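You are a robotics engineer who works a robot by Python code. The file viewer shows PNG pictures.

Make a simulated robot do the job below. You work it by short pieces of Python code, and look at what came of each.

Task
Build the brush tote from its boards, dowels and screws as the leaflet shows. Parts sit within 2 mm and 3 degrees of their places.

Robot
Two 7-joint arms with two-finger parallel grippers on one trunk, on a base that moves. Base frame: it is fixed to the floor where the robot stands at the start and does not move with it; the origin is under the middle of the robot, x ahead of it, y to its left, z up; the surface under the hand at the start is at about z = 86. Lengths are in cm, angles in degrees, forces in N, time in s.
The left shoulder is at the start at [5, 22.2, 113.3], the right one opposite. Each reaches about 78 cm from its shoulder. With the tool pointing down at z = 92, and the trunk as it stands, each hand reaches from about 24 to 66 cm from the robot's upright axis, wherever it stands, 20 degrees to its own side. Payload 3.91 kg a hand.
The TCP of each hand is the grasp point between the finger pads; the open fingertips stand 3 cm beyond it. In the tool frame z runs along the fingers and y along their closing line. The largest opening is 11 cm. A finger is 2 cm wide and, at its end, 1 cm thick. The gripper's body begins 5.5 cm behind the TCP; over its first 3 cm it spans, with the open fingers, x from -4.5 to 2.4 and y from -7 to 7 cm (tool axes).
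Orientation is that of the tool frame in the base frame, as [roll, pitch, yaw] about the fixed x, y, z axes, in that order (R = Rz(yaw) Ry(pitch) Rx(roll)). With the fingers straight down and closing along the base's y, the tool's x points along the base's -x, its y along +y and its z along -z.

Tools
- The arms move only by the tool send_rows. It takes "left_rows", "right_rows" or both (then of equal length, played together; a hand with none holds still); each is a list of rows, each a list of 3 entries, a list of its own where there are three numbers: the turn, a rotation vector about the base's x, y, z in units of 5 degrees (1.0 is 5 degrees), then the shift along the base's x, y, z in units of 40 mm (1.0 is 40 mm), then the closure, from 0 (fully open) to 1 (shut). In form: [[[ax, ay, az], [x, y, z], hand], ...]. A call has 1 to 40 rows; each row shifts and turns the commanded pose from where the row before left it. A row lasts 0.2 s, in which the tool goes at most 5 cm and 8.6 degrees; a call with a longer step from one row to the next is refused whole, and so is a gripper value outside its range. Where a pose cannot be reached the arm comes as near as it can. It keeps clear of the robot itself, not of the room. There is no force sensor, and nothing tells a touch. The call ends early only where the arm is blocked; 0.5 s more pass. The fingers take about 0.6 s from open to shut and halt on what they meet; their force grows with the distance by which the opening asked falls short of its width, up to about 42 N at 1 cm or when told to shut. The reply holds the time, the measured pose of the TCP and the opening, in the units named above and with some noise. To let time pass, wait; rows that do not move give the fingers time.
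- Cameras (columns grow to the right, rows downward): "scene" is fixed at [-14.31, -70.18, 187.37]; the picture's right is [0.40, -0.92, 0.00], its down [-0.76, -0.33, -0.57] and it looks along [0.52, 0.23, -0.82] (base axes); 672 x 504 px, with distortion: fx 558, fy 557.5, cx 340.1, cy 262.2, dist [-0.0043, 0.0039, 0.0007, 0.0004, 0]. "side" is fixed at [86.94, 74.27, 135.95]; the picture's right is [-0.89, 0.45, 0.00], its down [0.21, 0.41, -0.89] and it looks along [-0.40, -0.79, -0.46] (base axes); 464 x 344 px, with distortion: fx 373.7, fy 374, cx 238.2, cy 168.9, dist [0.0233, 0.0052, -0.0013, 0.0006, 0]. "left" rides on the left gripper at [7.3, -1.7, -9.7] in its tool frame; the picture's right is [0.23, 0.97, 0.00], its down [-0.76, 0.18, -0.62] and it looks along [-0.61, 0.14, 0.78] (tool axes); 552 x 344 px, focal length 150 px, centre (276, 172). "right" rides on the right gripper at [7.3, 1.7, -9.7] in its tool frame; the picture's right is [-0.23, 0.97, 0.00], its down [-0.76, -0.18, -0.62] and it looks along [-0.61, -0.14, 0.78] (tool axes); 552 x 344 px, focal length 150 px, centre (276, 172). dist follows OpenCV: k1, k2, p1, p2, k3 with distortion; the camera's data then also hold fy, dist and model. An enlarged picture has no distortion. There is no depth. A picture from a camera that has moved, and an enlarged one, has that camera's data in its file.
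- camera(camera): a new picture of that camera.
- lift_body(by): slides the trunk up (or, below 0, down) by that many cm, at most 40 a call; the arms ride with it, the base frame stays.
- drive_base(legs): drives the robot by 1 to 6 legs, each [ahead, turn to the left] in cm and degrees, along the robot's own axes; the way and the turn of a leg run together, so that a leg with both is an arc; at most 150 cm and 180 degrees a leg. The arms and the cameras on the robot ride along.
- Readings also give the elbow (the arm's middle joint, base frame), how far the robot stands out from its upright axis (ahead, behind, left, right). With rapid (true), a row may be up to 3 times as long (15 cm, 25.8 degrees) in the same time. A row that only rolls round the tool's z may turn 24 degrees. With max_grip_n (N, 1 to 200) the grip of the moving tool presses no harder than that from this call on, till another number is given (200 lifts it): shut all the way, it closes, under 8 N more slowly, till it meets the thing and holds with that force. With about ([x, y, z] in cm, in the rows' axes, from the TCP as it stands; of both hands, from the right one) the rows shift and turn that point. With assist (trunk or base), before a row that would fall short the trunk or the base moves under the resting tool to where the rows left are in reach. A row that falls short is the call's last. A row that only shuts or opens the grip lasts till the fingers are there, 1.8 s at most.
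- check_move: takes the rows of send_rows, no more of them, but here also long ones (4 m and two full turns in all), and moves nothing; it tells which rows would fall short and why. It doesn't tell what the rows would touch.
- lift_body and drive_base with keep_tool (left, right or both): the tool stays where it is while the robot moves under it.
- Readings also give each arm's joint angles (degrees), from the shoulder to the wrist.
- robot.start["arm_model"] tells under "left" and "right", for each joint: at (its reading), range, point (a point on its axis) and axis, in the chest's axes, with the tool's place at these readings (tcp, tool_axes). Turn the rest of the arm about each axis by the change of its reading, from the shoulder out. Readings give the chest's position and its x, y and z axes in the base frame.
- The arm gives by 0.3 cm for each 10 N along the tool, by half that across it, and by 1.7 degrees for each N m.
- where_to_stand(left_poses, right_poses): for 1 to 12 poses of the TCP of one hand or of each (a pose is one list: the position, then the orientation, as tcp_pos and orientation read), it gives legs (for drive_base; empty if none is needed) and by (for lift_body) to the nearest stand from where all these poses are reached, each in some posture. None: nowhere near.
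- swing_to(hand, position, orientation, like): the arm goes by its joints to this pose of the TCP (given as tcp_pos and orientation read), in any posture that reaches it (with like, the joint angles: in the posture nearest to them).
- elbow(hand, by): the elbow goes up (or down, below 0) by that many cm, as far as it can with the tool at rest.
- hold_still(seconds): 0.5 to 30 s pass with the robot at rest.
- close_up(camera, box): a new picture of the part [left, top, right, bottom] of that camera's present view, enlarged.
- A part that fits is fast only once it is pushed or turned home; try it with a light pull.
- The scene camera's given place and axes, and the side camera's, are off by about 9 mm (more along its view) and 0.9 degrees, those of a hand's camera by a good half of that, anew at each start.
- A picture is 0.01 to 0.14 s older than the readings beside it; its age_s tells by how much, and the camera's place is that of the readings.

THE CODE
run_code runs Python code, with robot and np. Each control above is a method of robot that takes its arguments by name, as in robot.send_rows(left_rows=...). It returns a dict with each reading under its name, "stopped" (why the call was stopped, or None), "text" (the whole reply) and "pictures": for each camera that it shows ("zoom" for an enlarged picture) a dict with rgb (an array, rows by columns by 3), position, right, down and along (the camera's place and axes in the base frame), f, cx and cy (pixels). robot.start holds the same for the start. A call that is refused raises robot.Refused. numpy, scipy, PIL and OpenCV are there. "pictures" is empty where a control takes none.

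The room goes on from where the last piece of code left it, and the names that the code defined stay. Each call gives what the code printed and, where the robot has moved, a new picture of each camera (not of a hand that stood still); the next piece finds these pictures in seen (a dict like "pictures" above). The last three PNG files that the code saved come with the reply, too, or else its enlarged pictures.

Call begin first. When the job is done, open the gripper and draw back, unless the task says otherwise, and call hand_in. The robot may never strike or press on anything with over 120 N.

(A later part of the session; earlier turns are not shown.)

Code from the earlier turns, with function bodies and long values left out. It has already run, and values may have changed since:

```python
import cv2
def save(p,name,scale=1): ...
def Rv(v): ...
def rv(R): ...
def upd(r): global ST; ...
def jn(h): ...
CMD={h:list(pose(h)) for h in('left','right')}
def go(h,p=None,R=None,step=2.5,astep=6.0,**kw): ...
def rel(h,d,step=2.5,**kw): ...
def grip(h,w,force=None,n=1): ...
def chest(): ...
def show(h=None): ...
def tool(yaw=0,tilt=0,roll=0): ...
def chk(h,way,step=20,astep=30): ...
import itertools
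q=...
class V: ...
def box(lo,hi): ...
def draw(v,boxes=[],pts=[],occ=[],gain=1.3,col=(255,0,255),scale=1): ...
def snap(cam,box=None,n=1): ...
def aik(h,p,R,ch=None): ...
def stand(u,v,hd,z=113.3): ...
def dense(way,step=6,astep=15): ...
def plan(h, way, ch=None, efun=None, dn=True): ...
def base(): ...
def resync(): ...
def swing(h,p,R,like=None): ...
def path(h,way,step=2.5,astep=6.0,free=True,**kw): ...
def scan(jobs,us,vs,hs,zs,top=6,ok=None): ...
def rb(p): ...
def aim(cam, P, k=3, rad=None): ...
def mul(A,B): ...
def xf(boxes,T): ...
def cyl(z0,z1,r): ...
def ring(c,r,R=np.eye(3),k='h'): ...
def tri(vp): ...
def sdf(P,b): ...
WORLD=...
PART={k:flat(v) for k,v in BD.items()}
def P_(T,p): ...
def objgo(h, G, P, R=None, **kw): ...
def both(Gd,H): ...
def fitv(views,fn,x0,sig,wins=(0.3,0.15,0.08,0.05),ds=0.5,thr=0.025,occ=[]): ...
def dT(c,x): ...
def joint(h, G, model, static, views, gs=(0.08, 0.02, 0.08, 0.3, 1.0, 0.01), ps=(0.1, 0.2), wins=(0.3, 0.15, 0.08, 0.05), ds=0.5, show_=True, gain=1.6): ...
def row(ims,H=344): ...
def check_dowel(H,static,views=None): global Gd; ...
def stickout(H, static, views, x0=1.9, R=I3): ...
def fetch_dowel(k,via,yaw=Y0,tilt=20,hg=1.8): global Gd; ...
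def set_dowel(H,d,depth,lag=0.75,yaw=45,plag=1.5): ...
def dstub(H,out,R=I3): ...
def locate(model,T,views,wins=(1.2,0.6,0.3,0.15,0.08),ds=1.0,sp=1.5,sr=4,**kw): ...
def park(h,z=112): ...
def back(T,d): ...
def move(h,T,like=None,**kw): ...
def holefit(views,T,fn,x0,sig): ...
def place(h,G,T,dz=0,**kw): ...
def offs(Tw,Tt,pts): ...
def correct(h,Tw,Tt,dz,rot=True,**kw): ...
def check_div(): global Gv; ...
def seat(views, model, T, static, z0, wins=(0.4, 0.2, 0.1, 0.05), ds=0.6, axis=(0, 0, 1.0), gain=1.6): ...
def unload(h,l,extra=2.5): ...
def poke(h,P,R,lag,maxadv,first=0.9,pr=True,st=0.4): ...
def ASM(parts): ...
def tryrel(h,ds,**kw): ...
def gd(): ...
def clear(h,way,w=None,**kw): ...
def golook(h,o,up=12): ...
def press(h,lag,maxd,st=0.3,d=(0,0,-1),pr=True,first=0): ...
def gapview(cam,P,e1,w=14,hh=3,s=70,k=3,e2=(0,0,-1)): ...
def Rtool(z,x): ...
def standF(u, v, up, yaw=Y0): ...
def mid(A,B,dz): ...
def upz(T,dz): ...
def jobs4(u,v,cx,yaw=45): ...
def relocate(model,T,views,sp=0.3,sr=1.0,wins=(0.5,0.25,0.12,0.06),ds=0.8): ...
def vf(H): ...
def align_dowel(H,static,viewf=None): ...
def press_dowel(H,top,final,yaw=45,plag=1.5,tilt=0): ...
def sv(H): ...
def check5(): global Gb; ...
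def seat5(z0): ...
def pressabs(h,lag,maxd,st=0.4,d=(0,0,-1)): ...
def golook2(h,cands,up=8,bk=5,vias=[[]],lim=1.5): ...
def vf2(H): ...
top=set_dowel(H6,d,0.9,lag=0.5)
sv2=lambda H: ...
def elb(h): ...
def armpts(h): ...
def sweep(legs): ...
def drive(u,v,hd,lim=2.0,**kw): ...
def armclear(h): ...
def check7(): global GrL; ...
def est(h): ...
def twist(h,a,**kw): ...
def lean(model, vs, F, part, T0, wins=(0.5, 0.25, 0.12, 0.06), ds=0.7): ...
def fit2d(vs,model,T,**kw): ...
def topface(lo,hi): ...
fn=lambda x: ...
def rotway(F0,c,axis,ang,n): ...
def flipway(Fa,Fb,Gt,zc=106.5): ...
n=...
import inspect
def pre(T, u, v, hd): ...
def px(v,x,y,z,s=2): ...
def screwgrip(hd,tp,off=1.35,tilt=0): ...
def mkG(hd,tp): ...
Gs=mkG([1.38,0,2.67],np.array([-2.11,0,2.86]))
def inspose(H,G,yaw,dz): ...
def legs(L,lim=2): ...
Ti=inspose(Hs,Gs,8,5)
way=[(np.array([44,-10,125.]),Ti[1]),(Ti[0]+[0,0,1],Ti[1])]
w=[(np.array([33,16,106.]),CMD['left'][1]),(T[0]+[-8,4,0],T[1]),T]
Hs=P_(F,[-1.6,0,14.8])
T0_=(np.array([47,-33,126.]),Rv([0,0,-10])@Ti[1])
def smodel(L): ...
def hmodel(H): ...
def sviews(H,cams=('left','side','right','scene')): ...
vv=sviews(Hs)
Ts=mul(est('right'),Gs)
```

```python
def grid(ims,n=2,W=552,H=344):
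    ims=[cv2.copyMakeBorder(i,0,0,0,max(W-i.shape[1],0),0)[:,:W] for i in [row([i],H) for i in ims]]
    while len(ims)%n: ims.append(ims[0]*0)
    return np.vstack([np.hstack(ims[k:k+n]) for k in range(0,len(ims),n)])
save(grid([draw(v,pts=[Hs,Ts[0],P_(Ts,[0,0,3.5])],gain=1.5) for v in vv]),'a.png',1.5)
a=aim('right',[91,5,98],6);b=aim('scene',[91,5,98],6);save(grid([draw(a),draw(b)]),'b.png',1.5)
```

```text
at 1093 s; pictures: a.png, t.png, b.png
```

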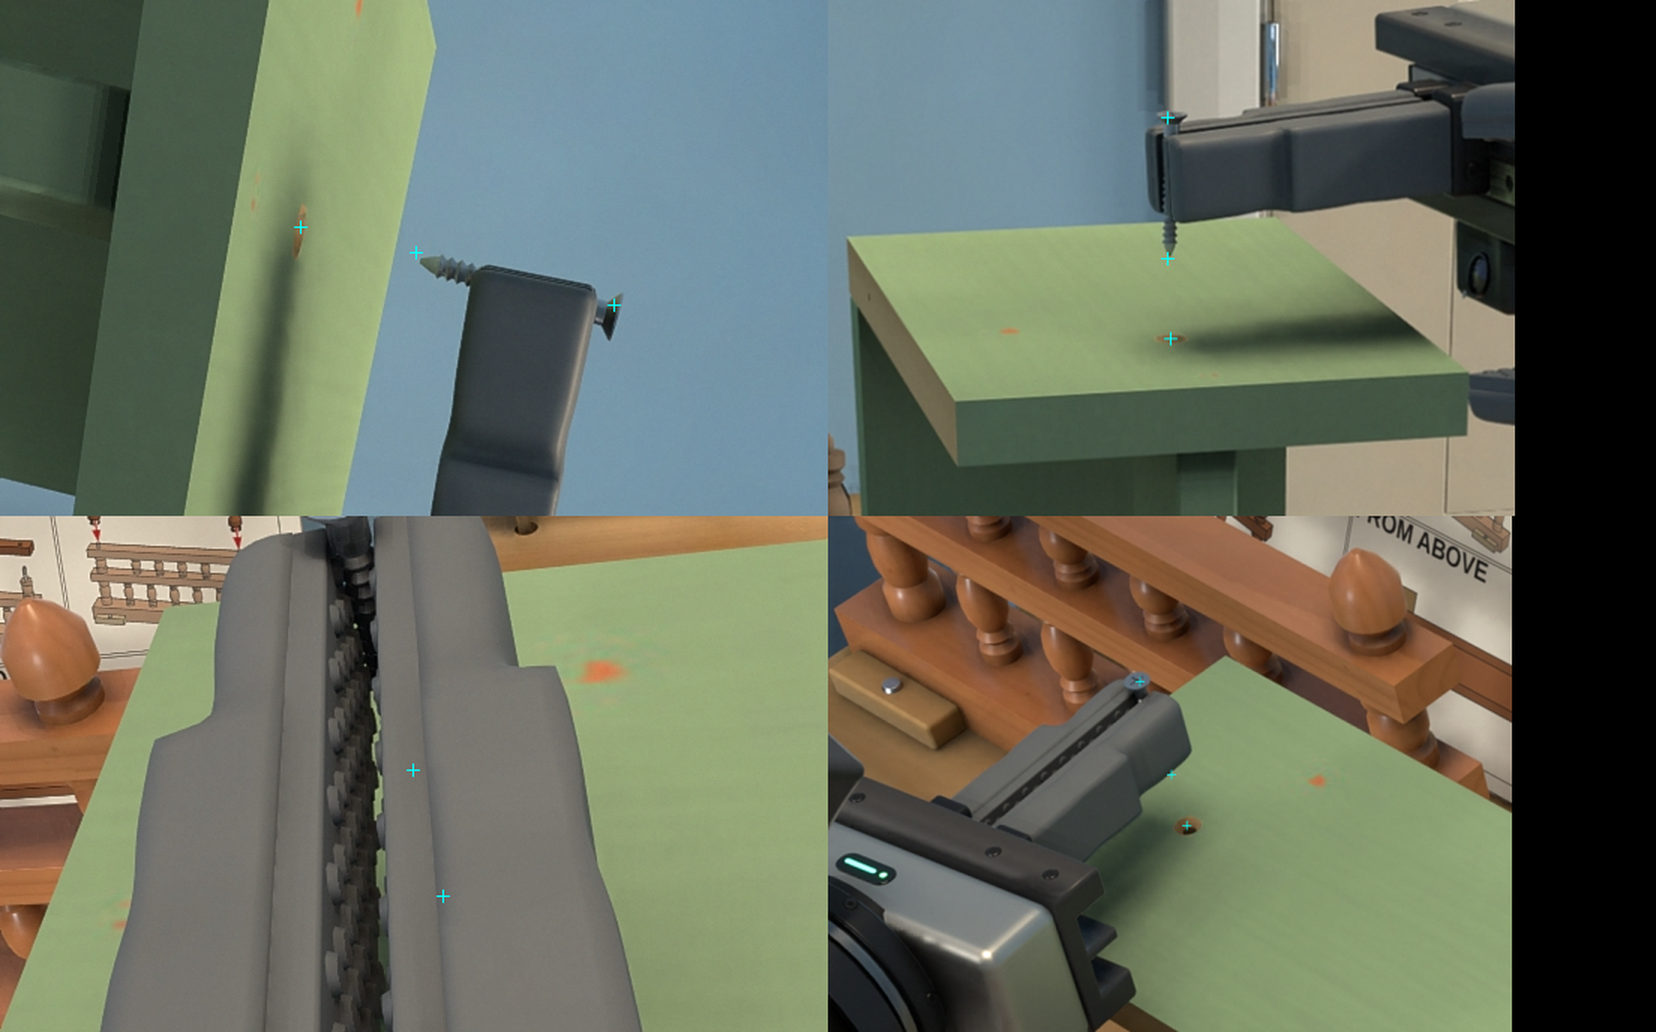

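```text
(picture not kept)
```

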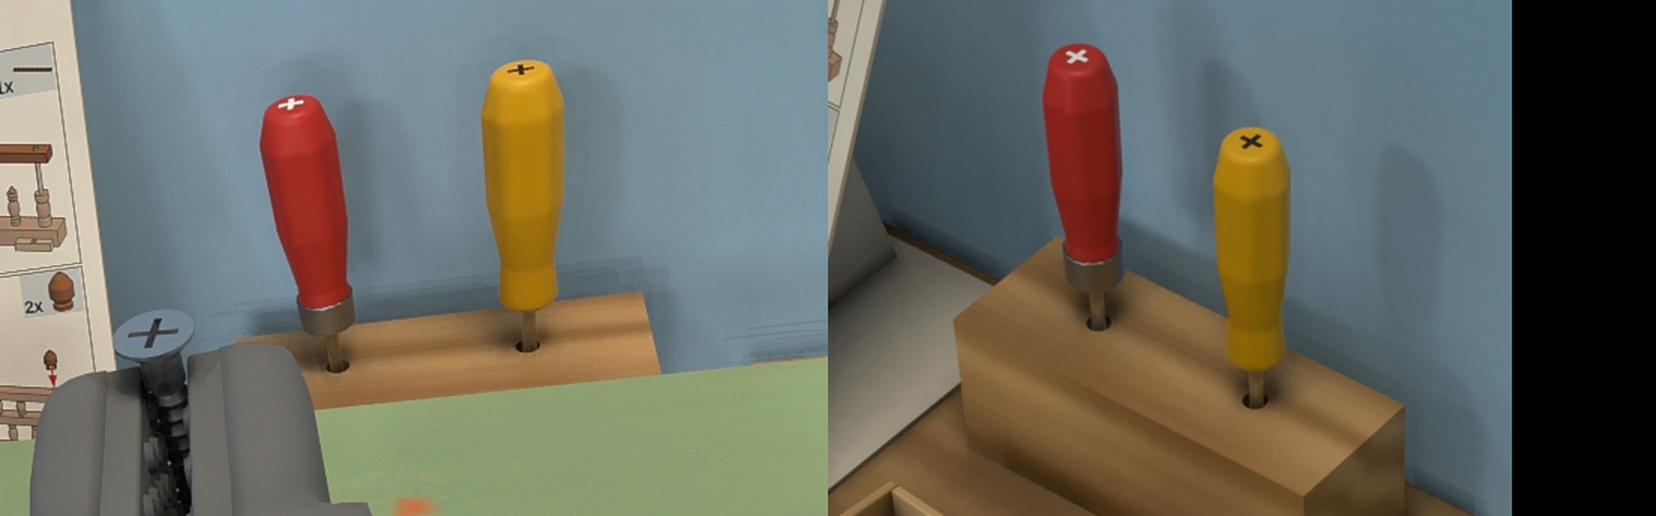

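```python
rel('right',[0.07,0,-1.7],step=0.5,free=False);show('right')
vv=sviews(Hs,('left','side'));Ts=mul(est('right'),Gs);ims=[draw(v,pts=[Hs,Ts[0]],gain=1.5) for v in vv]
log=press('right',0.2,1.25,st=0.25);show('right')
vv=sviews(Hs,('left','side'));Ts=mul(est('right'),Gs);ims+=[draw(v,pts=[Hs,Ts[0]],gain=1.5) for v in vv]
save(grid(ims),'a.png',1.3)
```

```text
right [ 45.82   5.56 118.11] err [ 0.01  0.01 -0.12] [-0.2 -0.1  0. ] w 0.29 q [  56    5  -59  102  -19  -74 -122]
 (adv,lag) 0.12,0.13 0.28,0.14 0.53,0.05 0.60,0.23
right [ 45.7    5.57 117.51] err [-0.11  0.02  0.11] [-0.2 -0.1  0.1] w 0.29 q [  55    6  -59  102  -20  -73 -122]
at 1096 s; pictures: scene, right, side, t.png, a.png
```

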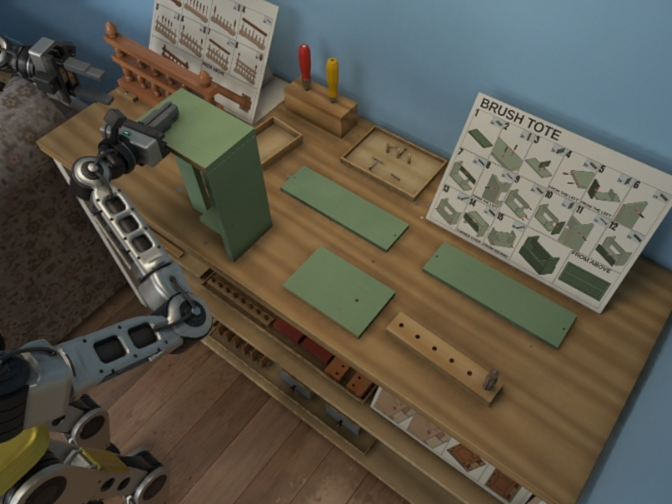

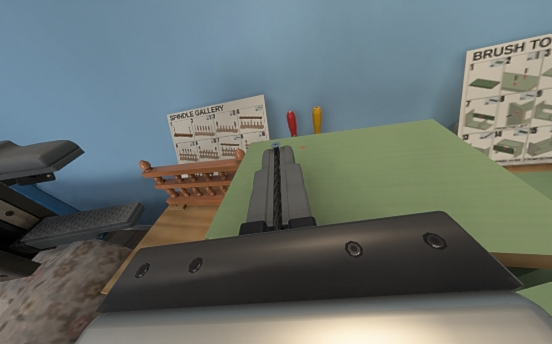

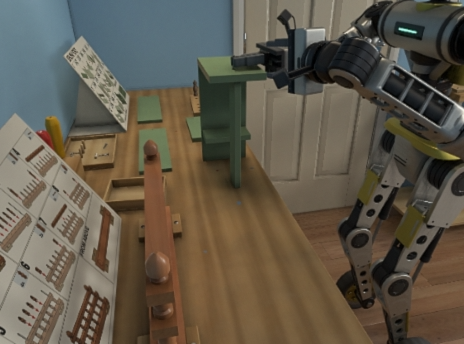

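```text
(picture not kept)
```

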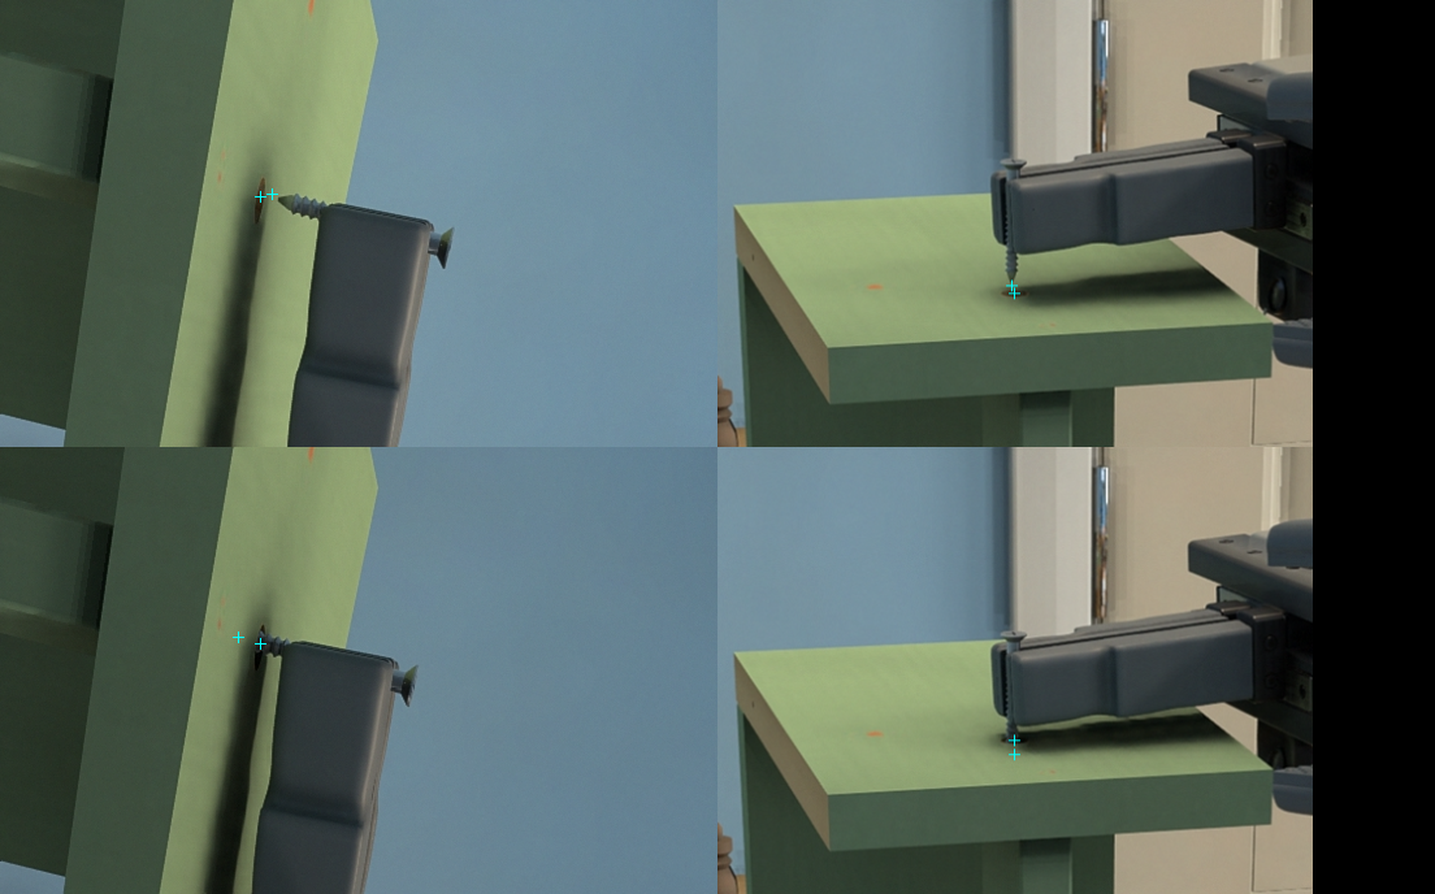

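```python
rel('right',[-0.13,0,0.05],step=0.2,free=False);show('right')
log=pressabs('right',0.2,0.7,st=0.2);show('right')
vv=sviews(Hs,('left','side'));Ts=mul(est('right'),Gs);ims=[draw(v,pts=[Hs,Ts[0]],gain=1.5) for v in vv]
save(grid(ims),'a.png',1.3)
```

```text
right [ 45.67   5.5  117.38] err [-0.01 -0.05 -0.07] [-0.2 -0.1  0.1] w 0.29 q [  55    6  -59  102  -20  -73 -122]
 (adv,lag) 0.16,-0.03 0.37,-0.04 0.47,0.06 0.62,0.01
right [ 45.7    5.49 116.76] err [ 0.02 -0.06  0.01] [-0.2 -0.1  0. ] w 0.29 q [  54    6  -60  102  -21  -73 -121]
at 1099 s; pictures: scene, right, side, t.png, a.png
```

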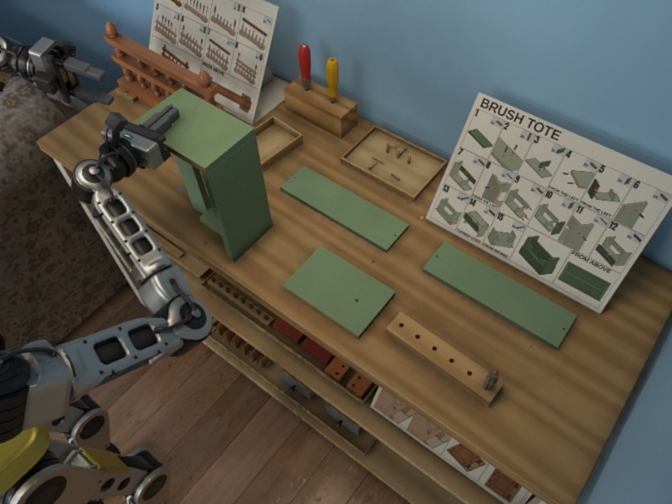

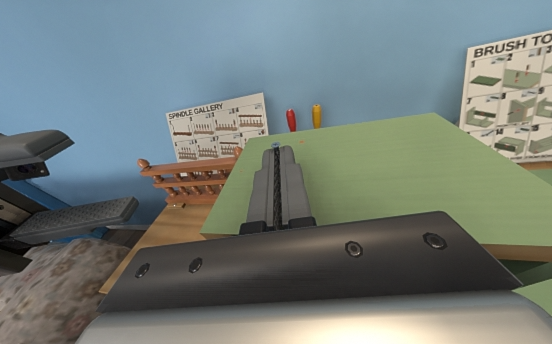

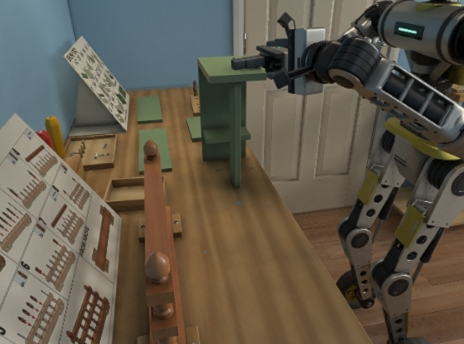

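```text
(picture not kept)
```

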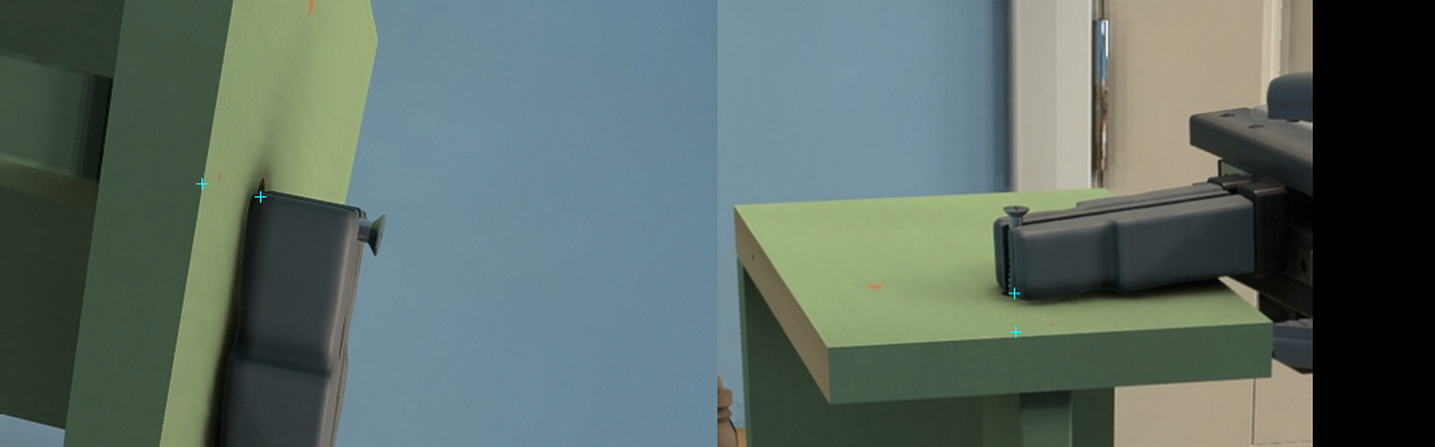

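```python
grip('right',1.6,force=200)
rel('right',[0,0,0.4],step=0.4,free=False);go('right',*upz(back(CMD['right'],4),1.5),step=1);show('right')
vv=sviews(Hs);ims=[draw(v,pts=[Hs,Hs+[0,0,1.9]],gain=1.5) for v in vv]
save(grid(ims),'a.png',1.3)
```

```text
right [ 41.63   5.02 118.84] err [-0.07  0.02 -0.02] [-0.1 -0.1  0.1] w 1.58 q [  54    6  -60  112  -20  -81 -124]
at 1101 s; pictures: scene, right, side, t.png, a.png
```

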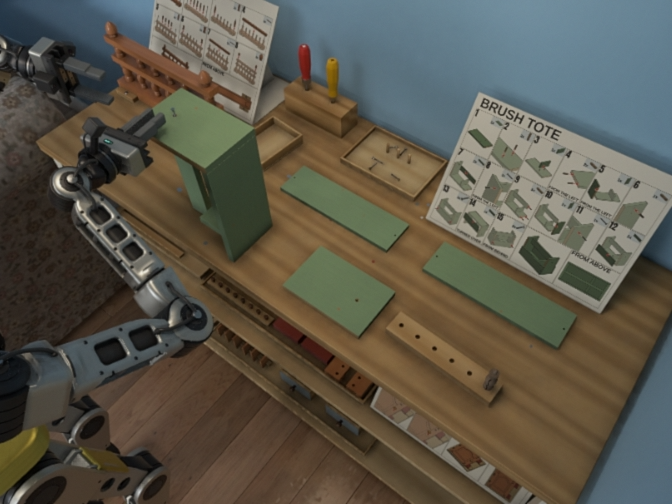

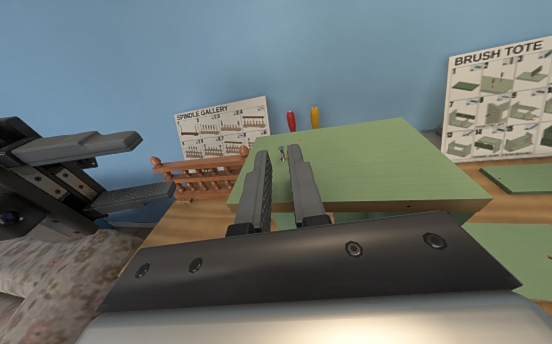

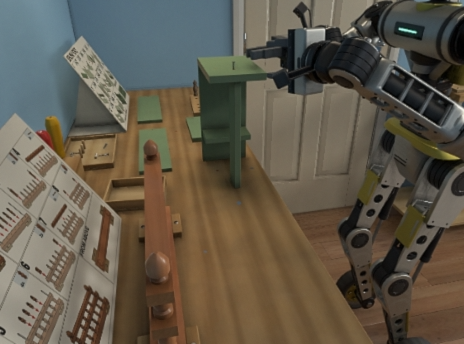

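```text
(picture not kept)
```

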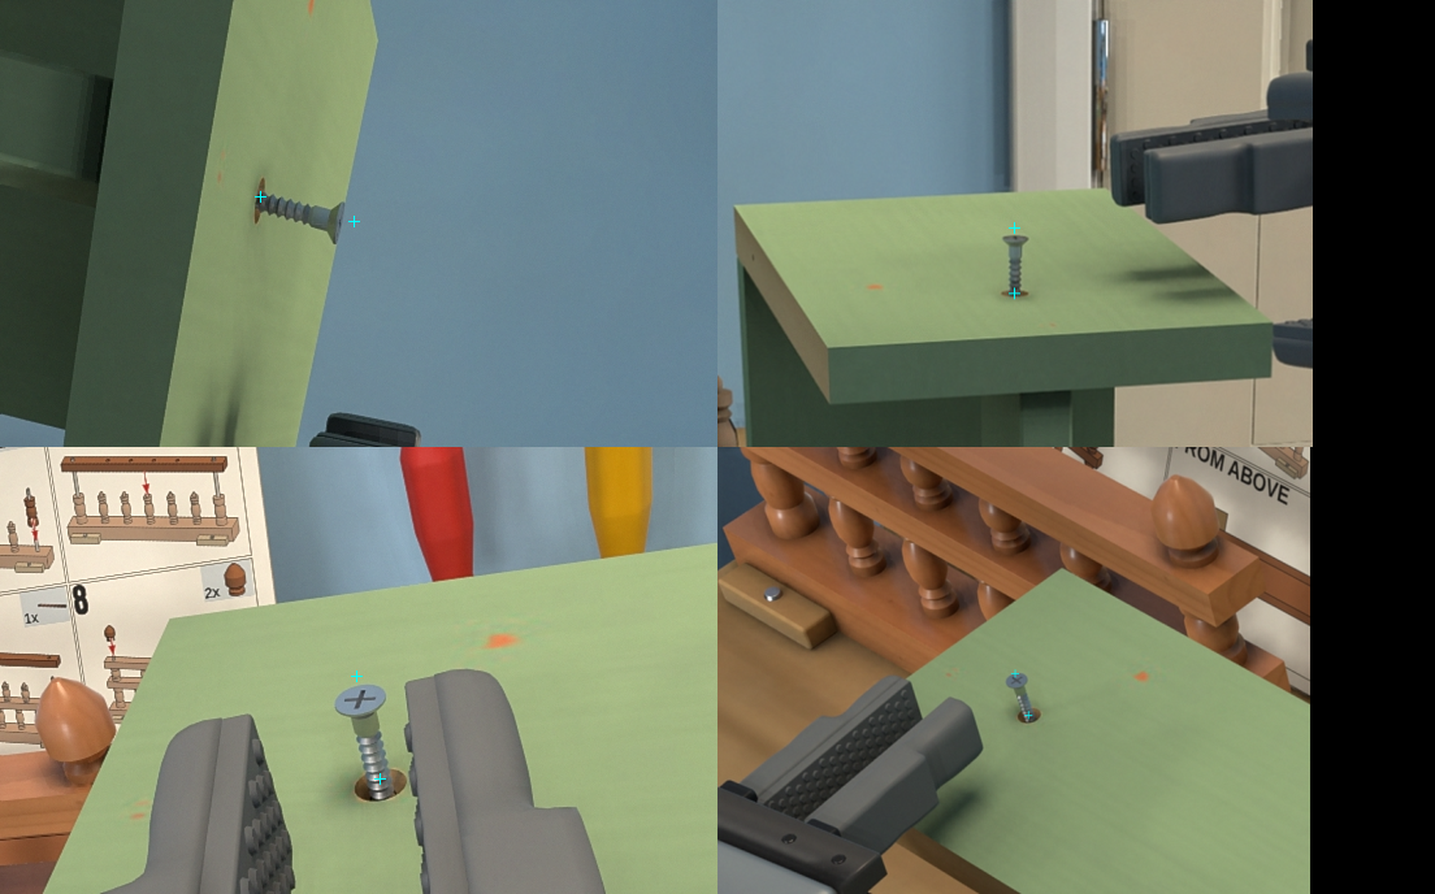

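```python
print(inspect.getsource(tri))
vs=snap('side');vc=snap('scene');vr=snap('right')
print(tri([(vs,18,113),(vc,279,7)]),tri([(vs,120,208),(vc,254,122)]))
# red driver profile from the earlier enlarged views
def q(x,y,ox=0): return ((x-ox+0.5)/1.5-0.5,(y+0.5)/1.5-0.5)
top=tri([(a,*q(291,103)),(b,*q(1077,57,828))]);hole=tri([(a,*q(338,367)),(b,*q(1098,323,828))]);print(top,hole)
n=np.array([1,0,0.])
for nm,l,r in[('top',(271,110),(313,101)),('sh',(260,145),(335,130)),('wide',(273,228),(348,222)),('neck',(297,285),(346,280)),('collar0',(297,302),(353,295)),('collar1',(302,326),(355,320)),('shaft',(329,350),(343,348)),('hole',(327,368),(350,366))]:
    L=a.on(*q(*l),P=[91.3,0,0],n=n);R_=a.on(*q(*r),P=[91.3,0,0],n=n);print(nm,((L+R_)/2).round(2),np.linalg.norm(L-R_).round(2))
save(grid([draw(aim('side',[88,12,104],3)),draw(aim('scene',[88,12,104],3))]),'a.png',1.4)
```

```text
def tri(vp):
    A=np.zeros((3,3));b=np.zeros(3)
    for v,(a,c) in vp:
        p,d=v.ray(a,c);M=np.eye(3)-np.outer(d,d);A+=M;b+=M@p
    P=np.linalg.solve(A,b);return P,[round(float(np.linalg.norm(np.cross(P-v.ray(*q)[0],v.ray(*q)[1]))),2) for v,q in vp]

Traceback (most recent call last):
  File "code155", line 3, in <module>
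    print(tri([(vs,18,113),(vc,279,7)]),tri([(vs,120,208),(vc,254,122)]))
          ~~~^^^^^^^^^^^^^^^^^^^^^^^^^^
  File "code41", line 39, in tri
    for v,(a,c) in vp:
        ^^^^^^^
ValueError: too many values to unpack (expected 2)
at 1101 s; pictures: none, as the robot has not moved
```

```python
print(tri([(vs,(18,113)),(vc,(279,7))]),tri([(vs,(120,208)),(vc,(254,122))]))
def q(x,y,ox=0): return ((x-ox+0.5)/1.5-0.5,(y+0.5)/1.5-0.5)
top=tri([(a,q(291,103)),(b,q(1077,57,828))]);hole=tri([(a,q(338,367)),(b,q(1098,323,828))]);print(top,hole)
n=np.array([1,0,0.])
for nm,l,r in[('top',(271,110),(313,101)),('sh',(260,145),(335,130)),('wide',(273,228),(348,222)),('neck',(297,285),(346,280)),('collar0',(297,302),(353,295)),('collar1',(302,326),(355,320)),('shaft',(329,350),(343,348)),('hole',(327,368),(350,366))]:
    L=a.on(*q(*l),P=[91.3,0,0],n=n);R_=a.on(*q(*r),P=[91.3,0,0],n=n);print(nm,((L+R_)/2).round(2),np.linalg.norm(L-R_).round(2))
save(grid([draw(aim('side',[88,12,100],3)),draw(aim('scene',[88,12,104],3))]),'a.png',1.4)
```

```text
(array([ 92.038,  17.077, 112.536]), [0.18, 0.18]) (array([77.203, 16.262, 88.43 ]), [0.18, 0.18])
(array([ 86.544,   9.077, 108.242]), [0.74, 0.74]) (array([85.883,  9.096, 98.653]), [2.14, 2.14])
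top [ 91.3    9.26 105.49] 1.74
sh [ 91.3    9.25 104.11] 3.15
wide [ 91.3    9.3  100.12] 3.24
neck [91.3   9.22 97.27] 2.19
collar0 [91.3   9.18 96.44] 2.53
collar1 [91.3   9.19 95.15] 2.42
shaft [91.3   9.04 93.73] 0.65
hole [91.3   9.05 92.73] 1.07
at 1101 s; pictures: t.png, a.png
```

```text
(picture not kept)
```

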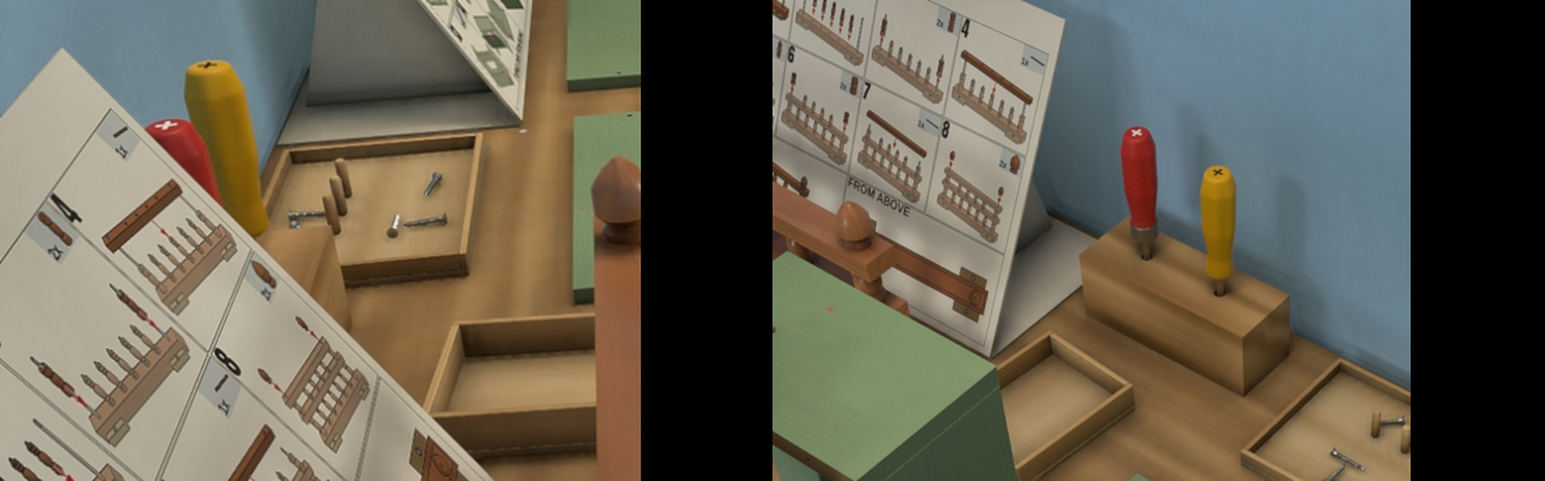

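```python
print(WORLD['wall'][:2],WORLD['yel'][:2],WORLD['red'][:2])
A_=np.array([77.2,16.3,88.4]);B_=np.array([92.0,17.0,112.6]);d=(B_-A_)*[1,0,1];L=np.linalg.norm(d);d/=L
WORLD['leaf2']=((A_+B_)/2+[0,21,0],np.array([L/2+1,21.2,0.3]),np.c_[d,[0,1,0],np.cross(d,[0,1,0])])
WORLD['leaf2b']=box([86,16.8,86],[96,58,104]);WORLD['leaf2c']=box([77,16.3,86],[96,58,89])
DT=np.array([91.33,9.35,105.5]);WORLD['yel']=box([89.2,-1.2,93],[92.5,2.1,105.6])
out=[]
for yaw,tilt,roll,dep,off in itertools.product(range(-20,61,10),(15,22,30,40,50,60,75),(0,180),(2.2,3.2),(0,1.2)):
    R=tool(yaw,tilt,roll);p=DT-[0,0,dep]-off*R[:,2]
    c_=clear('right',[(p,R)],4.6,skip=('red','base','body'),other=False,pr=False);out.append((round(c_,2),yaw,tilt,roll,dep,off))
out.sort(reverse=True);print(out[:25])
```

```text
(array([107.989,  -1.564, 125.   ]), array([ 12., 150., 125.])) (array([91.005, -0.318, 96.52 ]), array([ 2. ,  2. , 10.5])) (array([91.135,  8.681, 96.52 ]), array([ 2. ,  2. , 10.5]))
[(np.float64(2.23), 10, 75, 0, 2.2, 1.2), (np.float64(2.21), 10, 50, 180, 2.2, 1.2), (np.float64(2.21), 10, 50, 0, 2.2, 1.2), (np.float64(2.17), 10, 60, 180, 2.2, 1.2), (np.float64(2.17), 10, 60, 0, 2.2, 1.2), (np.float64(2.16), 10, 60, 0, 3.2, 1.2), (np.float64(2.15), 10, 75, 180, 2.2, 1.2), (np.float64(2.12), 10, 75, 0, 3.2, 1.2), (np.float64(2.08), 10, 60, 180, 3.2, 1.2), (np.float64(2.05), 10, 50, 180, 3.2, 1.2), (np.float64(1.95), 10, 50, 0, 3.2, 1.2), (np.float64(1.85), 0, 60, 0, 2.2, 1.2), (np.float64(1.83), 0, 60, 180, 2.2, 1.2), (np.float64(1.82), 10, 75, 180, 3.2, 1.2), (np.float64(1.8), 20, 40, 0, 2.2, 1.2), (np.float64(1.77), 10, 40, 180, 2.2, 1.2), (np.float64(1.68), 0, 50, 180, 2.2, 1.2), (np.float64(1.59), 10, 40, 180, 3.2, 1.2), (np.float64(1.51), 20, 50, 0, 2.2, 1.2), (np.float64(1.5),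 20, 50, 180, 2.2, 1.2), (np.float64(1.48), 20, 75, 0, 2.2, 1.2), (np.float64(1.45), 20, 60, 0, 2.2, 1.2), (np.float64(1.41), 10, 40, 0, 2.2, 1.2), (np.float64(1.41), 0, 60, 180, 3.2, 1.2), (np.float64(1.38), 20, 75, 180, 2.2, 1.2)]
at 1101 s; pictures: none, as the robot has not moved
```

```python
PART['screw']=[box(Hs+[-0.4,-0.4,0],Hs+[0.4,0.4,1.7])]
Rp=tool(10,50,180);Tp=(DT-[0,0,2.8]-1.0*Rp[:,2],Rp)
wp=[(np.array([72,-20,114.]),tool(0,60,180)),upz(back(Tp,9),1),Tp,upz(Tp,10),(np.array([80,-8,118.]),Rp)]
ef=lambda E:np.minimum((E[:,2]-116)*5,(-10-E[:,1])*5+np.maximum(E[:,2]-126,0)*20)
o=scan([('right',wp,ef)],[7.3],[-20,-16,-12],[55,70],[118,121.7])
Tt=pre(wp[0],7.3,-16,70);print(Tt[0],CMD['right'][0],CMD['left'][0])
```

```text
9.3 (7.3, -16, 70, 118) [(9.3, [91, 137, -77, 135, -137, 77, 70])]
9.2 (7.3, -12, 70, 121.7) [(9.2, [160, 18, 98, 135, 151, 43, -148])]
8.9 (7.3, -12, 70, 118) [(8.9, [156, 11, 93, 134, 139, 40, -133])]
6.9 (7.3, -16, 70, 121.7) [(6.9, [147, 12, 104, 136, 153, 44, -136])]
4.1 (7.3, -16, 55, 121.7) [(4.1, [-62, 70, 72, 132, -149, 86, 73])]
3.3 (7.3, -20, 70, 118) [(3.3, [91, 128, -77, 134, -139, 84, 75])]
[  6.705 -60.163 114.   ] [ 41.704   5.    118.86 ] [ 42.513  20.211 120.22 ]
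at 1101 s; pictures: none, as the robot has not moved
```

```python
path('right',[(np.array([40,0,124.]),CMD['right'][1]),(np.array([40,-22,122.]),tool(5,75,180))]);show('right')
Tl=(rb([40,16,112]),tool(base()[2]-50,80,0));print(plan('left',[Tl]),chk('left',[(np.array([36,24,118.]),CMD['left'][1]),Tl],10,20))
wp[0]=(np.array([80,-22,113.]),tool(0,50,180))
o=scan([('right',wp,ef)],[7.3],[-20,-16,-12],[55,70],[118,121.7])
```

```text
right [ 39.94 -21.98 122.14] err [-0.05  0.02  0.11] [ 0.  -0.1  0.3] w 1.58 q [  43   47  -20  131   28  -77 -141]
(6.4, array([-51.,  97.,  33., 138., 113.,   7., -33.]), array([  1.,  54., 123.])) every row is in reach
12.5 (7.3, -12, 70, 118) [(12.5, [88, 134, -76, 110, -121, 67, 50])]
12.3 (7.3, -12, 70, 121.7) [(12.3, [100, 135, -85, 111, -128, 68, 49])]
12.2 (7.3, -16, 70, 118) [(12.2, [88, 129, -75, 111, -124, 71, 56])]
6.9 (7.3, -16, 70, 121.7) [(6.9, [135, 21, 98, 112, 122, 38, -99])]
3.3 (7.3, -20, 70, 118) [(3.3, [96, 121, -79, 111, -129, 80, 58])]
1.9 (7.3, -12, 55, 121.7) [(1.9, [-57, 69, 74, 109, -135, 77, 52])]
at 1104 s; pictures: scene, right, side
```

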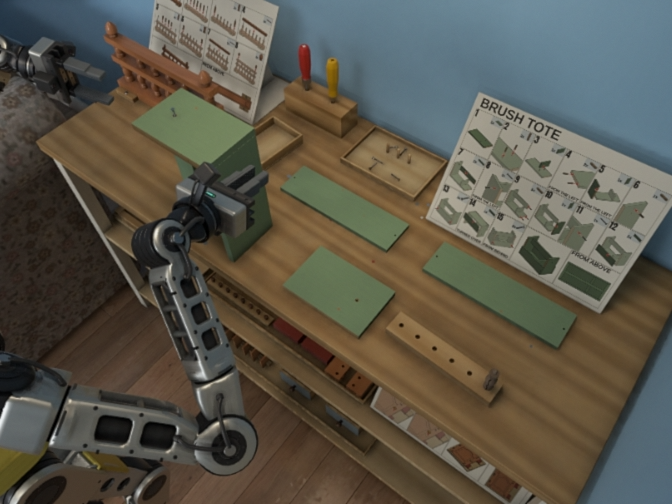

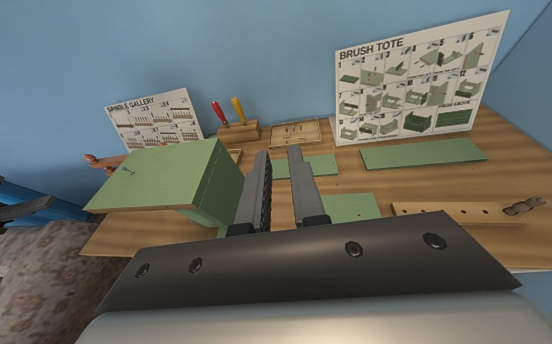

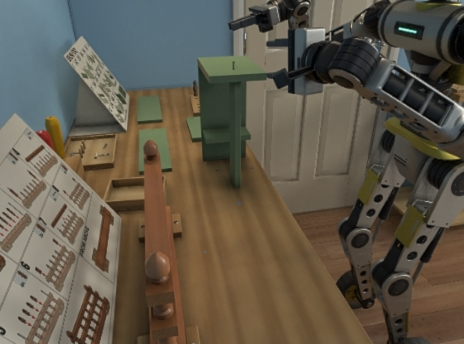

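```python
def armcl(h,E,p,R,ch,keys=('base','screw')):
    c,Rc=ch;S=c+Rc@np.array([5,22.2*(1 if h=='left' else -1),0]);W=p-19*R[:,2];t=np.linspace(0,1,7)[:,None,None]
    P=np.concatenate([S+(E-S)*t,E+(W-E)*t]);d=np.full(P.shape[:2],99.)
    for k in keys:
        for b in PART.get(k,[]):
            if len(b)==3: d=np.minimum(d,sdf(P.reshape(-1,3),b).reshape(P.shape[:2]))
    return d.min(0)-5.5
def plan2(h,way,ch=None,keys=('base','screw'),cw=5):
    c,Rc=ch or chest();best=None
    for p,R in dense(way)[::-1]:
        r=aik(h,p,R,(c,Rc))
        if r is None: return -99,None,None
        Q,M,E=r;Ec=(E-c)@Rc
        M=np.minimum(M,np.where(E[:,0]>32,(E[:,2]-95)*3,99))
        M=np.minimum(M,np.maximum((Ec[:,1]*(1 if h=='left' else -1)-21)*3,(Ec[:,0]-24)*3))
        M=np.minimum(M,armcl(h,E,np.array(p),R,(c,Rc),keys)*cw)
        if best is not None:
            nb=np.full(M.shape,-99.)
            for k in(-2,-1,0,1,2):
                okk=np.abs(np.roll(Qn,k,1)-Q).max(2)<35;nb=np.maximum(nb,np.where(okk,np.roll(best,k,1),-99))
            M=np.minimum(M,nb)
        best=M;Qn=Q
    b,k=np.unravel_index((best+0.01*r[1]).argmax(),best.shape);return round(float(best[b,k]),1),np.round(Q[b,k]),np.round(E[k])
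wq=[upz(back(Tp,8),1),Tp,upz(Tp,9)]
res=[(plan2('right',wq,stand(7.3,v_,h_,121.7)),v_,h_) for v_ in(-20,-12,-4,4,12) for h_ in(15,30,45,60)]
res.sort(key=lambda x:-x[0][0])
for r in res[:10]: print(r)
```

```text
((25.9, array([  23.,  118.,  -51.,   99., -122.,   32.,   76.]), array([ 50., -12., 134.])), 12, 60)
((24.0, array([  -0.,  115.,  -25.,   96., -123.,   40.,   83.]), array([ 54., -15., 134.])), 4, 60)
((19.9, array([118.,   1., 122.,  91., 118.,  34., -84.]), array([ 47.,  17., 135.])), 12, 45)
((19.7, array([  90.,   68.,  -89.,   79.,   44.,  -68., -110.]), array([ 59., -21., 122.])), -12, 60)
((19.6, array([118.,   2., 122.,  90., 113.,  24., -70.]), array([ 45.,  11., 135.])), -4, 60)
((16.2, array([117.,  -5., 127.,  85., 111.,  26., -70.]), array([ 45.,  12., 134.])), 4, 45)
((15.1, array([ 102.,   54., -109.,   75.,   52.,  -58., -109.]), array([ 56., -19., 125.])), -4, 45)
((9.7, array([ 102.,   54., -109.,   76., -122.,   49.,   59.]), array([ 50., -15., 125.])), 12, 30)
((4.7, array([ 106.,   39., -121.,   68., -116.,   46.,   67.]), array([ 52., -16., 128.])), 4, 30)
((2.2, array([ 108.,   48., -124.,   61., -119.,   57.,   78.]), array([ 58., -20., 127.])), -20, 60)
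at 1104 s; pictures: none, as the robot has not moved
```

```python
go('left',[36,32,128]);show('left')
drive(7.3,-10,15)
w=[(np.array([64,-26,120.]),tool(5,65,180)),(np.array([76,-22,116.]),tool(5,55,180))];print(clear('right',[CMD['right']]+w));path('right',w);show('right');print(elb('right'),armclear('right'))
upd(robot.drive_base(legs=[[0,float(58-base()[2])]],keep_tool='right'));resync();show('right');print(base(),elb('right'),armclear('right'))
```

```text
left [ 36.05  32.09 128.02] err [0.03 0.06 0.01] [ 0.  -0.1  0.1] w 4.98 q [ 46  63  -8  90 -45  77  41]
Traceback (most recent call last):
  File "code161", line 2, in <module>
    drive(7.3,-10,15)
    ~~~~~^^^^^^^^^^^^
  File "code106", line 34, in drive
    raise RuntimeError(str(info))
RuntimeError: [([[0.0, -34.0], [22.0, 0.0], [0.0, 50.0]], np.float64(-1.4), 'base'), ([[0.0, 146.0], [-22.0, 0.0], [0.0, -130.0]], np.float64(-6.5), 'base')]
at 1106 s; pictures: scene, left, side
```

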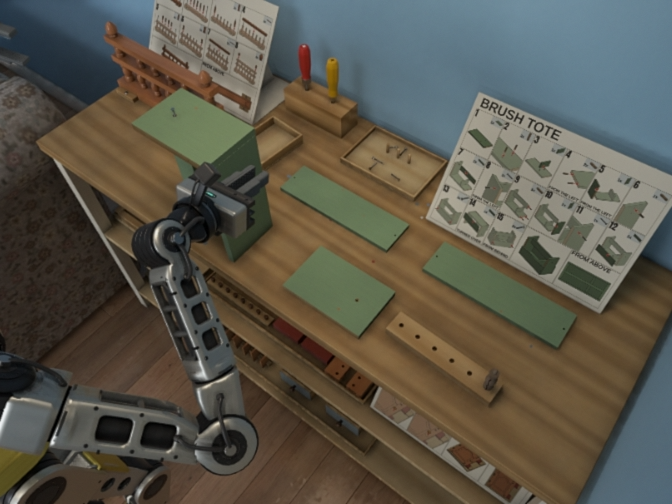

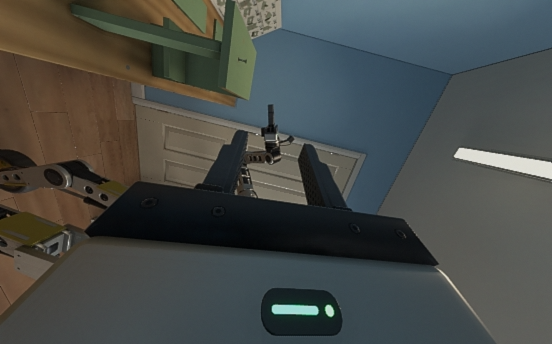

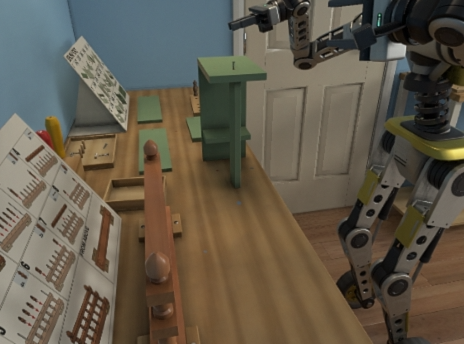

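```python
u0,v0,h0=base()
for L in ([[0,75-h0],[-17,0],[0,-65],[22.4,0]],[[0,75-h0],[-20,0],[0,-55],[24,0]]): print(sweep(L))
drive(-14.5,-15,12)
drive(7.3,-10.5,14)
w=[(np.array([64,-26,120.]),tool(5,65,180)),(np.array([76,-22,116.]),tool(5,55,180))];print(clear('right',[CMD['right']]+w));path('right',w);show('right');print(elb('right'),armclear('right'))
upd(robot.drive_base(legs=[[0,float(58-base()[2])]],keep_tool='right'));resync();show('right');print(base(),elb('right'),armclear('right'))
```

```text
(np.float64(-1.3192438326191578), 'base')
(np.float64(-1.3192438326191578), 'base')
Traceback (most recent call last):
  File "code162", line 3, in <module>
    drive(-14.5,-15,12)
    ~~~~~^^^^^^^^^^^^^^
  File "code106", line 34, in drive
    raise RuntimeError(str(info))
RuntimeError: [([[0.0, 78.0], [-18.0, 0.0], [0.0, -65.0]], np.float64(-1.5), 'base'), ([[0.0, -102.0], [18.0, 0.0], [0.0, 115.0]], np.float64(-5.7), 'base')]
at 1106 s; pictures: none, as the robot has not moved
```

```python
print(elb('left'))
upd(robot.elbow(hand='left',by=20));resync();show('left');print(elb('left'))
print(sweep([[0,-34],[22,0],[0,50]]),sweep([[0,-34],[22,0]]),sweep([[0,-34],[22,0],[0,40]]))
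```

```text
[  7.198  50.649 113.54 ]
left [ 36.1   32.06 127.99] err [0. 0. 0.] [0. 0. 0.] w 4.98 q [ 140   78 -132   90   -3   64   11]
[  2.067  53.188 126.75 ]
(np.float64(4.417760417809132), 'screw') (np.float64(4.417760417809132), 'screw') (np.float64(4.417760417809132), 'screw')
at 1109 s; pictures: scene, side
```

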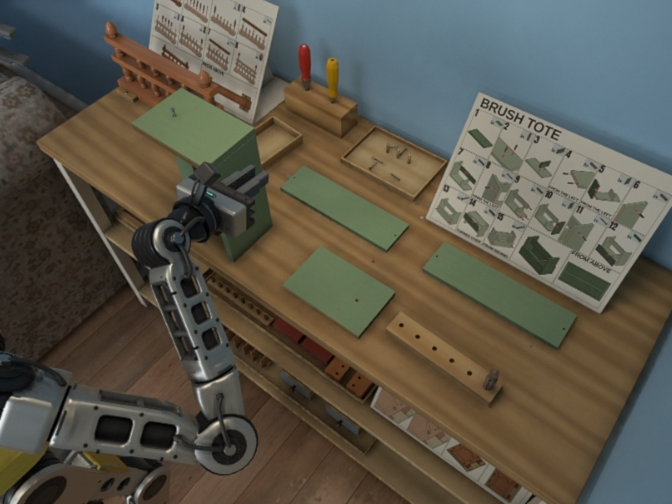

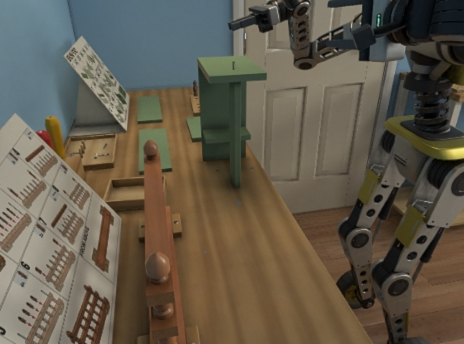

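```python
drive(7.3,-11,12)
w=[(np.array([66,-27,120.]),tool(5,65,180)),(np.array([78,-23,116.]),tool(5,55,180))];print(clear('right',[CMD['right']]+w));path('right',w);show('right');print(elb('right'),armclear('right'))
for hd_ in(38,58):
    upd(robot.drive_base(legs=[[0,float(hd_-base()[2])]],keep_tool='right'));resync();show('right');print(base(),elb('right'),armclear('right'))
    if armclear('right')[0]<3: break
```

```text
base [  7.6 -11.   11.3] ([[0.0, -36.0], [22.0, 0.0], [0.0, 49.0]], np.float64(4.4), 'base')
10.795245206265502
right [ 78.04 -23.01 115.9 ] err [ 0.02 -0.01 -0.06] [-0.1  0.1 -0.2] w 1.58 q [  64   29  -35   83   25  -79 -148]
[ 43.861 -40.015 111.62 ] (np.float64(14.8), 'base')
right [ 77.83 -23.37 115.91] err [0. 0. 0.] [0. 0. 0.] w 1.58 q [  20   72    4  108   39  -80 -135]
(np.float64(7.876362465869031), np.float64(-11.549000576077983), np.float64(37.9)) [ 46.584 -44.769 113.56 ] (np.float64(15.1), 'base')
right [ 77.85 -23.31 115.96] err [0. 0. 0.] [0. 0. 0.] w 1.58 q [ -14   50   68  117   33  -94 -161]
(np.float64(7.72020145961781), np.float64(-11.491435481388523), np.float64(58.0)) [ 47.508 -34.567 104.36 ] (np.float64(10.6), 'base')
at 1125 s; pictures: scene, right, left, side
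```

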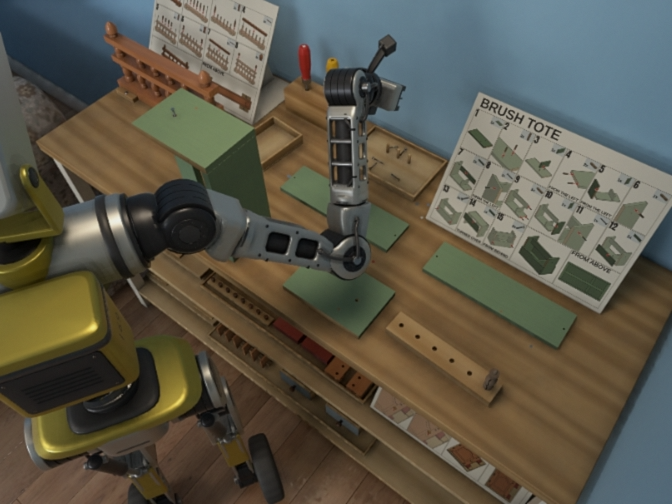

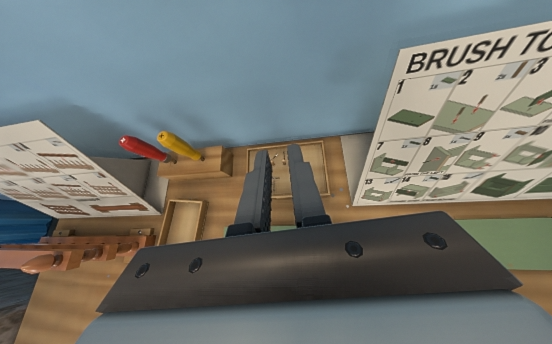

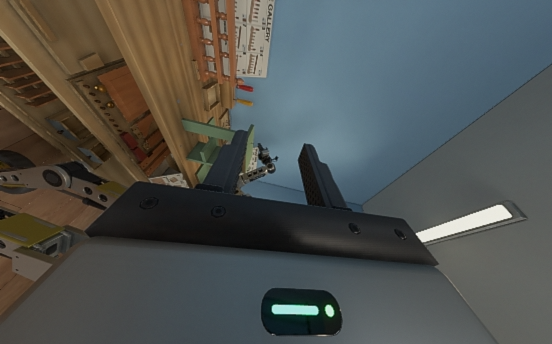

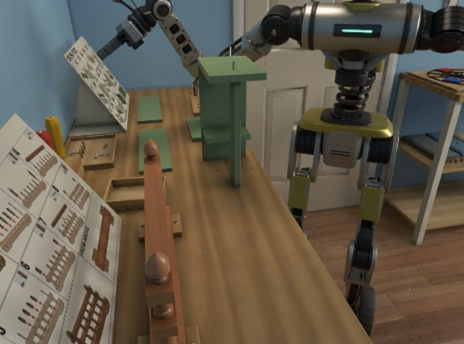

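```python
def elbow(h,by):
    upd(robot.elbow(hand=h,by=float(by)));resync();print('elbow',elb(h).round(1),jn(h).round(),armclear(h))
def creep(h,T,n=3,ez=None,lim=2.5,**kw):
    T0=CMD[h];r=rv(T[1]@T0[1].T)
    for k in range(1,n+1):
        go(h,T0[0]+(T[0]-T0[0])*k/n,Rv(r*k/n)@T0[1],**kw);print(elb(h).round(1),jn(h).round(),armclear(h))
        if ez and elb(h)[2]<ez-2: elbow(h,ez-elb(h)[2])
        if min(armcl(h,elb(h)[None],*CMD[h],chest()))<lim: raise RuntimeError('arm near')
grip('right',4.8)
creep('right',(np.array([84,-8,114.]),Rp),2)
elbow('right',122-elb('right')[2])
```

```text
[ 51.2 -34.3 108.7] [ -14.   61.   51.  109.   35.  -88. -147.] (np.float64(10.4), 'base')
[ 54.8 -33.1 116.5] [  -4.   78.   24.   98.   43.  -77. -132.] (np.float64(9.9), 'base')
elbow [ 54.6 -34.3 120.3] [ -38.   84.   50.   98.   48.  -70. -126.] (np.float64(10.6), 'base')
at 1130 s; pictures: scene, right, side
```

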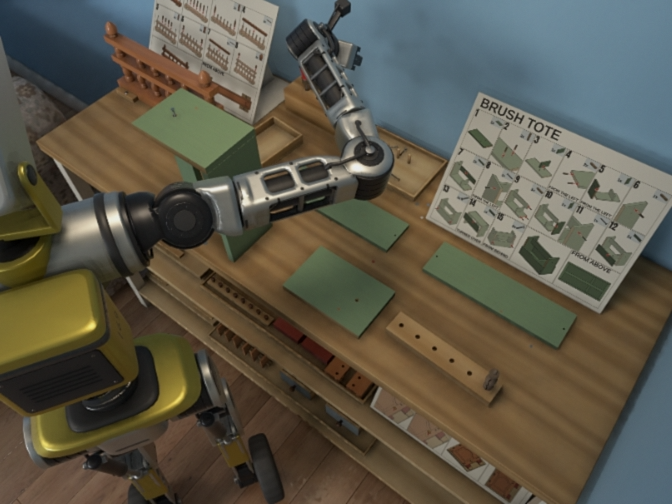

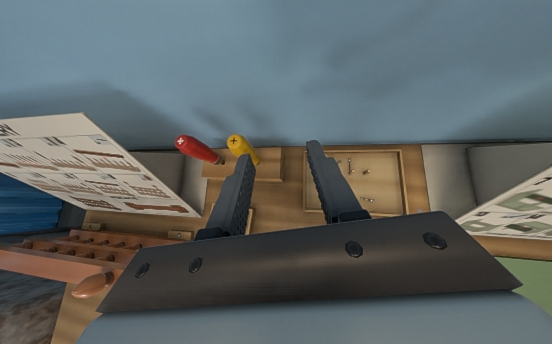

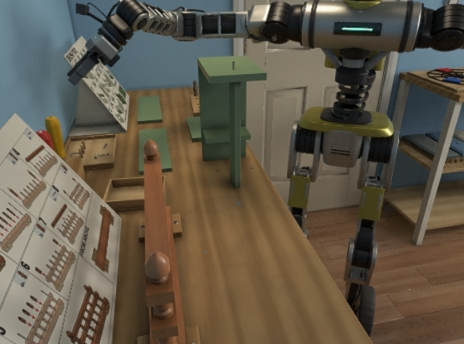

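```python
elbow('right',-3.5)
creep('right',upz(back(Tp,8),1.5),3);
if elb('right')[2]<120: elbow('right',122-elb('right')[2])
def dmodel(Ls=12.6): return [cyl(1.5,5.3,1.58),cyl(9.1,10.3,1.22),cyl(10.4,Ls,0.31)]
RD=np.diag([1.,-1,-1]);TD=(DT.copy(),RD)
vv=[aim('right',DT-[0,0,5],3),aim('scene',DT-[0,0,6],6),aim('side',DT-[0,0,2],6)]
save(grid([draw(v,xf(dmodel(),TD),pts=[DT]) for v in vv],3),'a.png',1.1)
```

```text
elbow [ 54.6 -33.3 116.9] [  -7.   78.   26.   98.   43.  -76. -131.] (np.float64(10.0), 'base')
[ 56.1 -30.  128.9] [ -20.  105.   12.   94.   55.  -57. -107.] (np.float64(10.2), 'base')
[ 56.9 -23.8 132.4] [-38. 117.  19.  88.  60. -51. -97.] (np.float64(9.6), 'base')
[ 57.  -17.7 132.8] [-50. 128.  24.  80.  64. -48. -92.] (np.float64(8.8), 'base')
at 1134 s; pictures: scene, right, side, t.png, a.png
```

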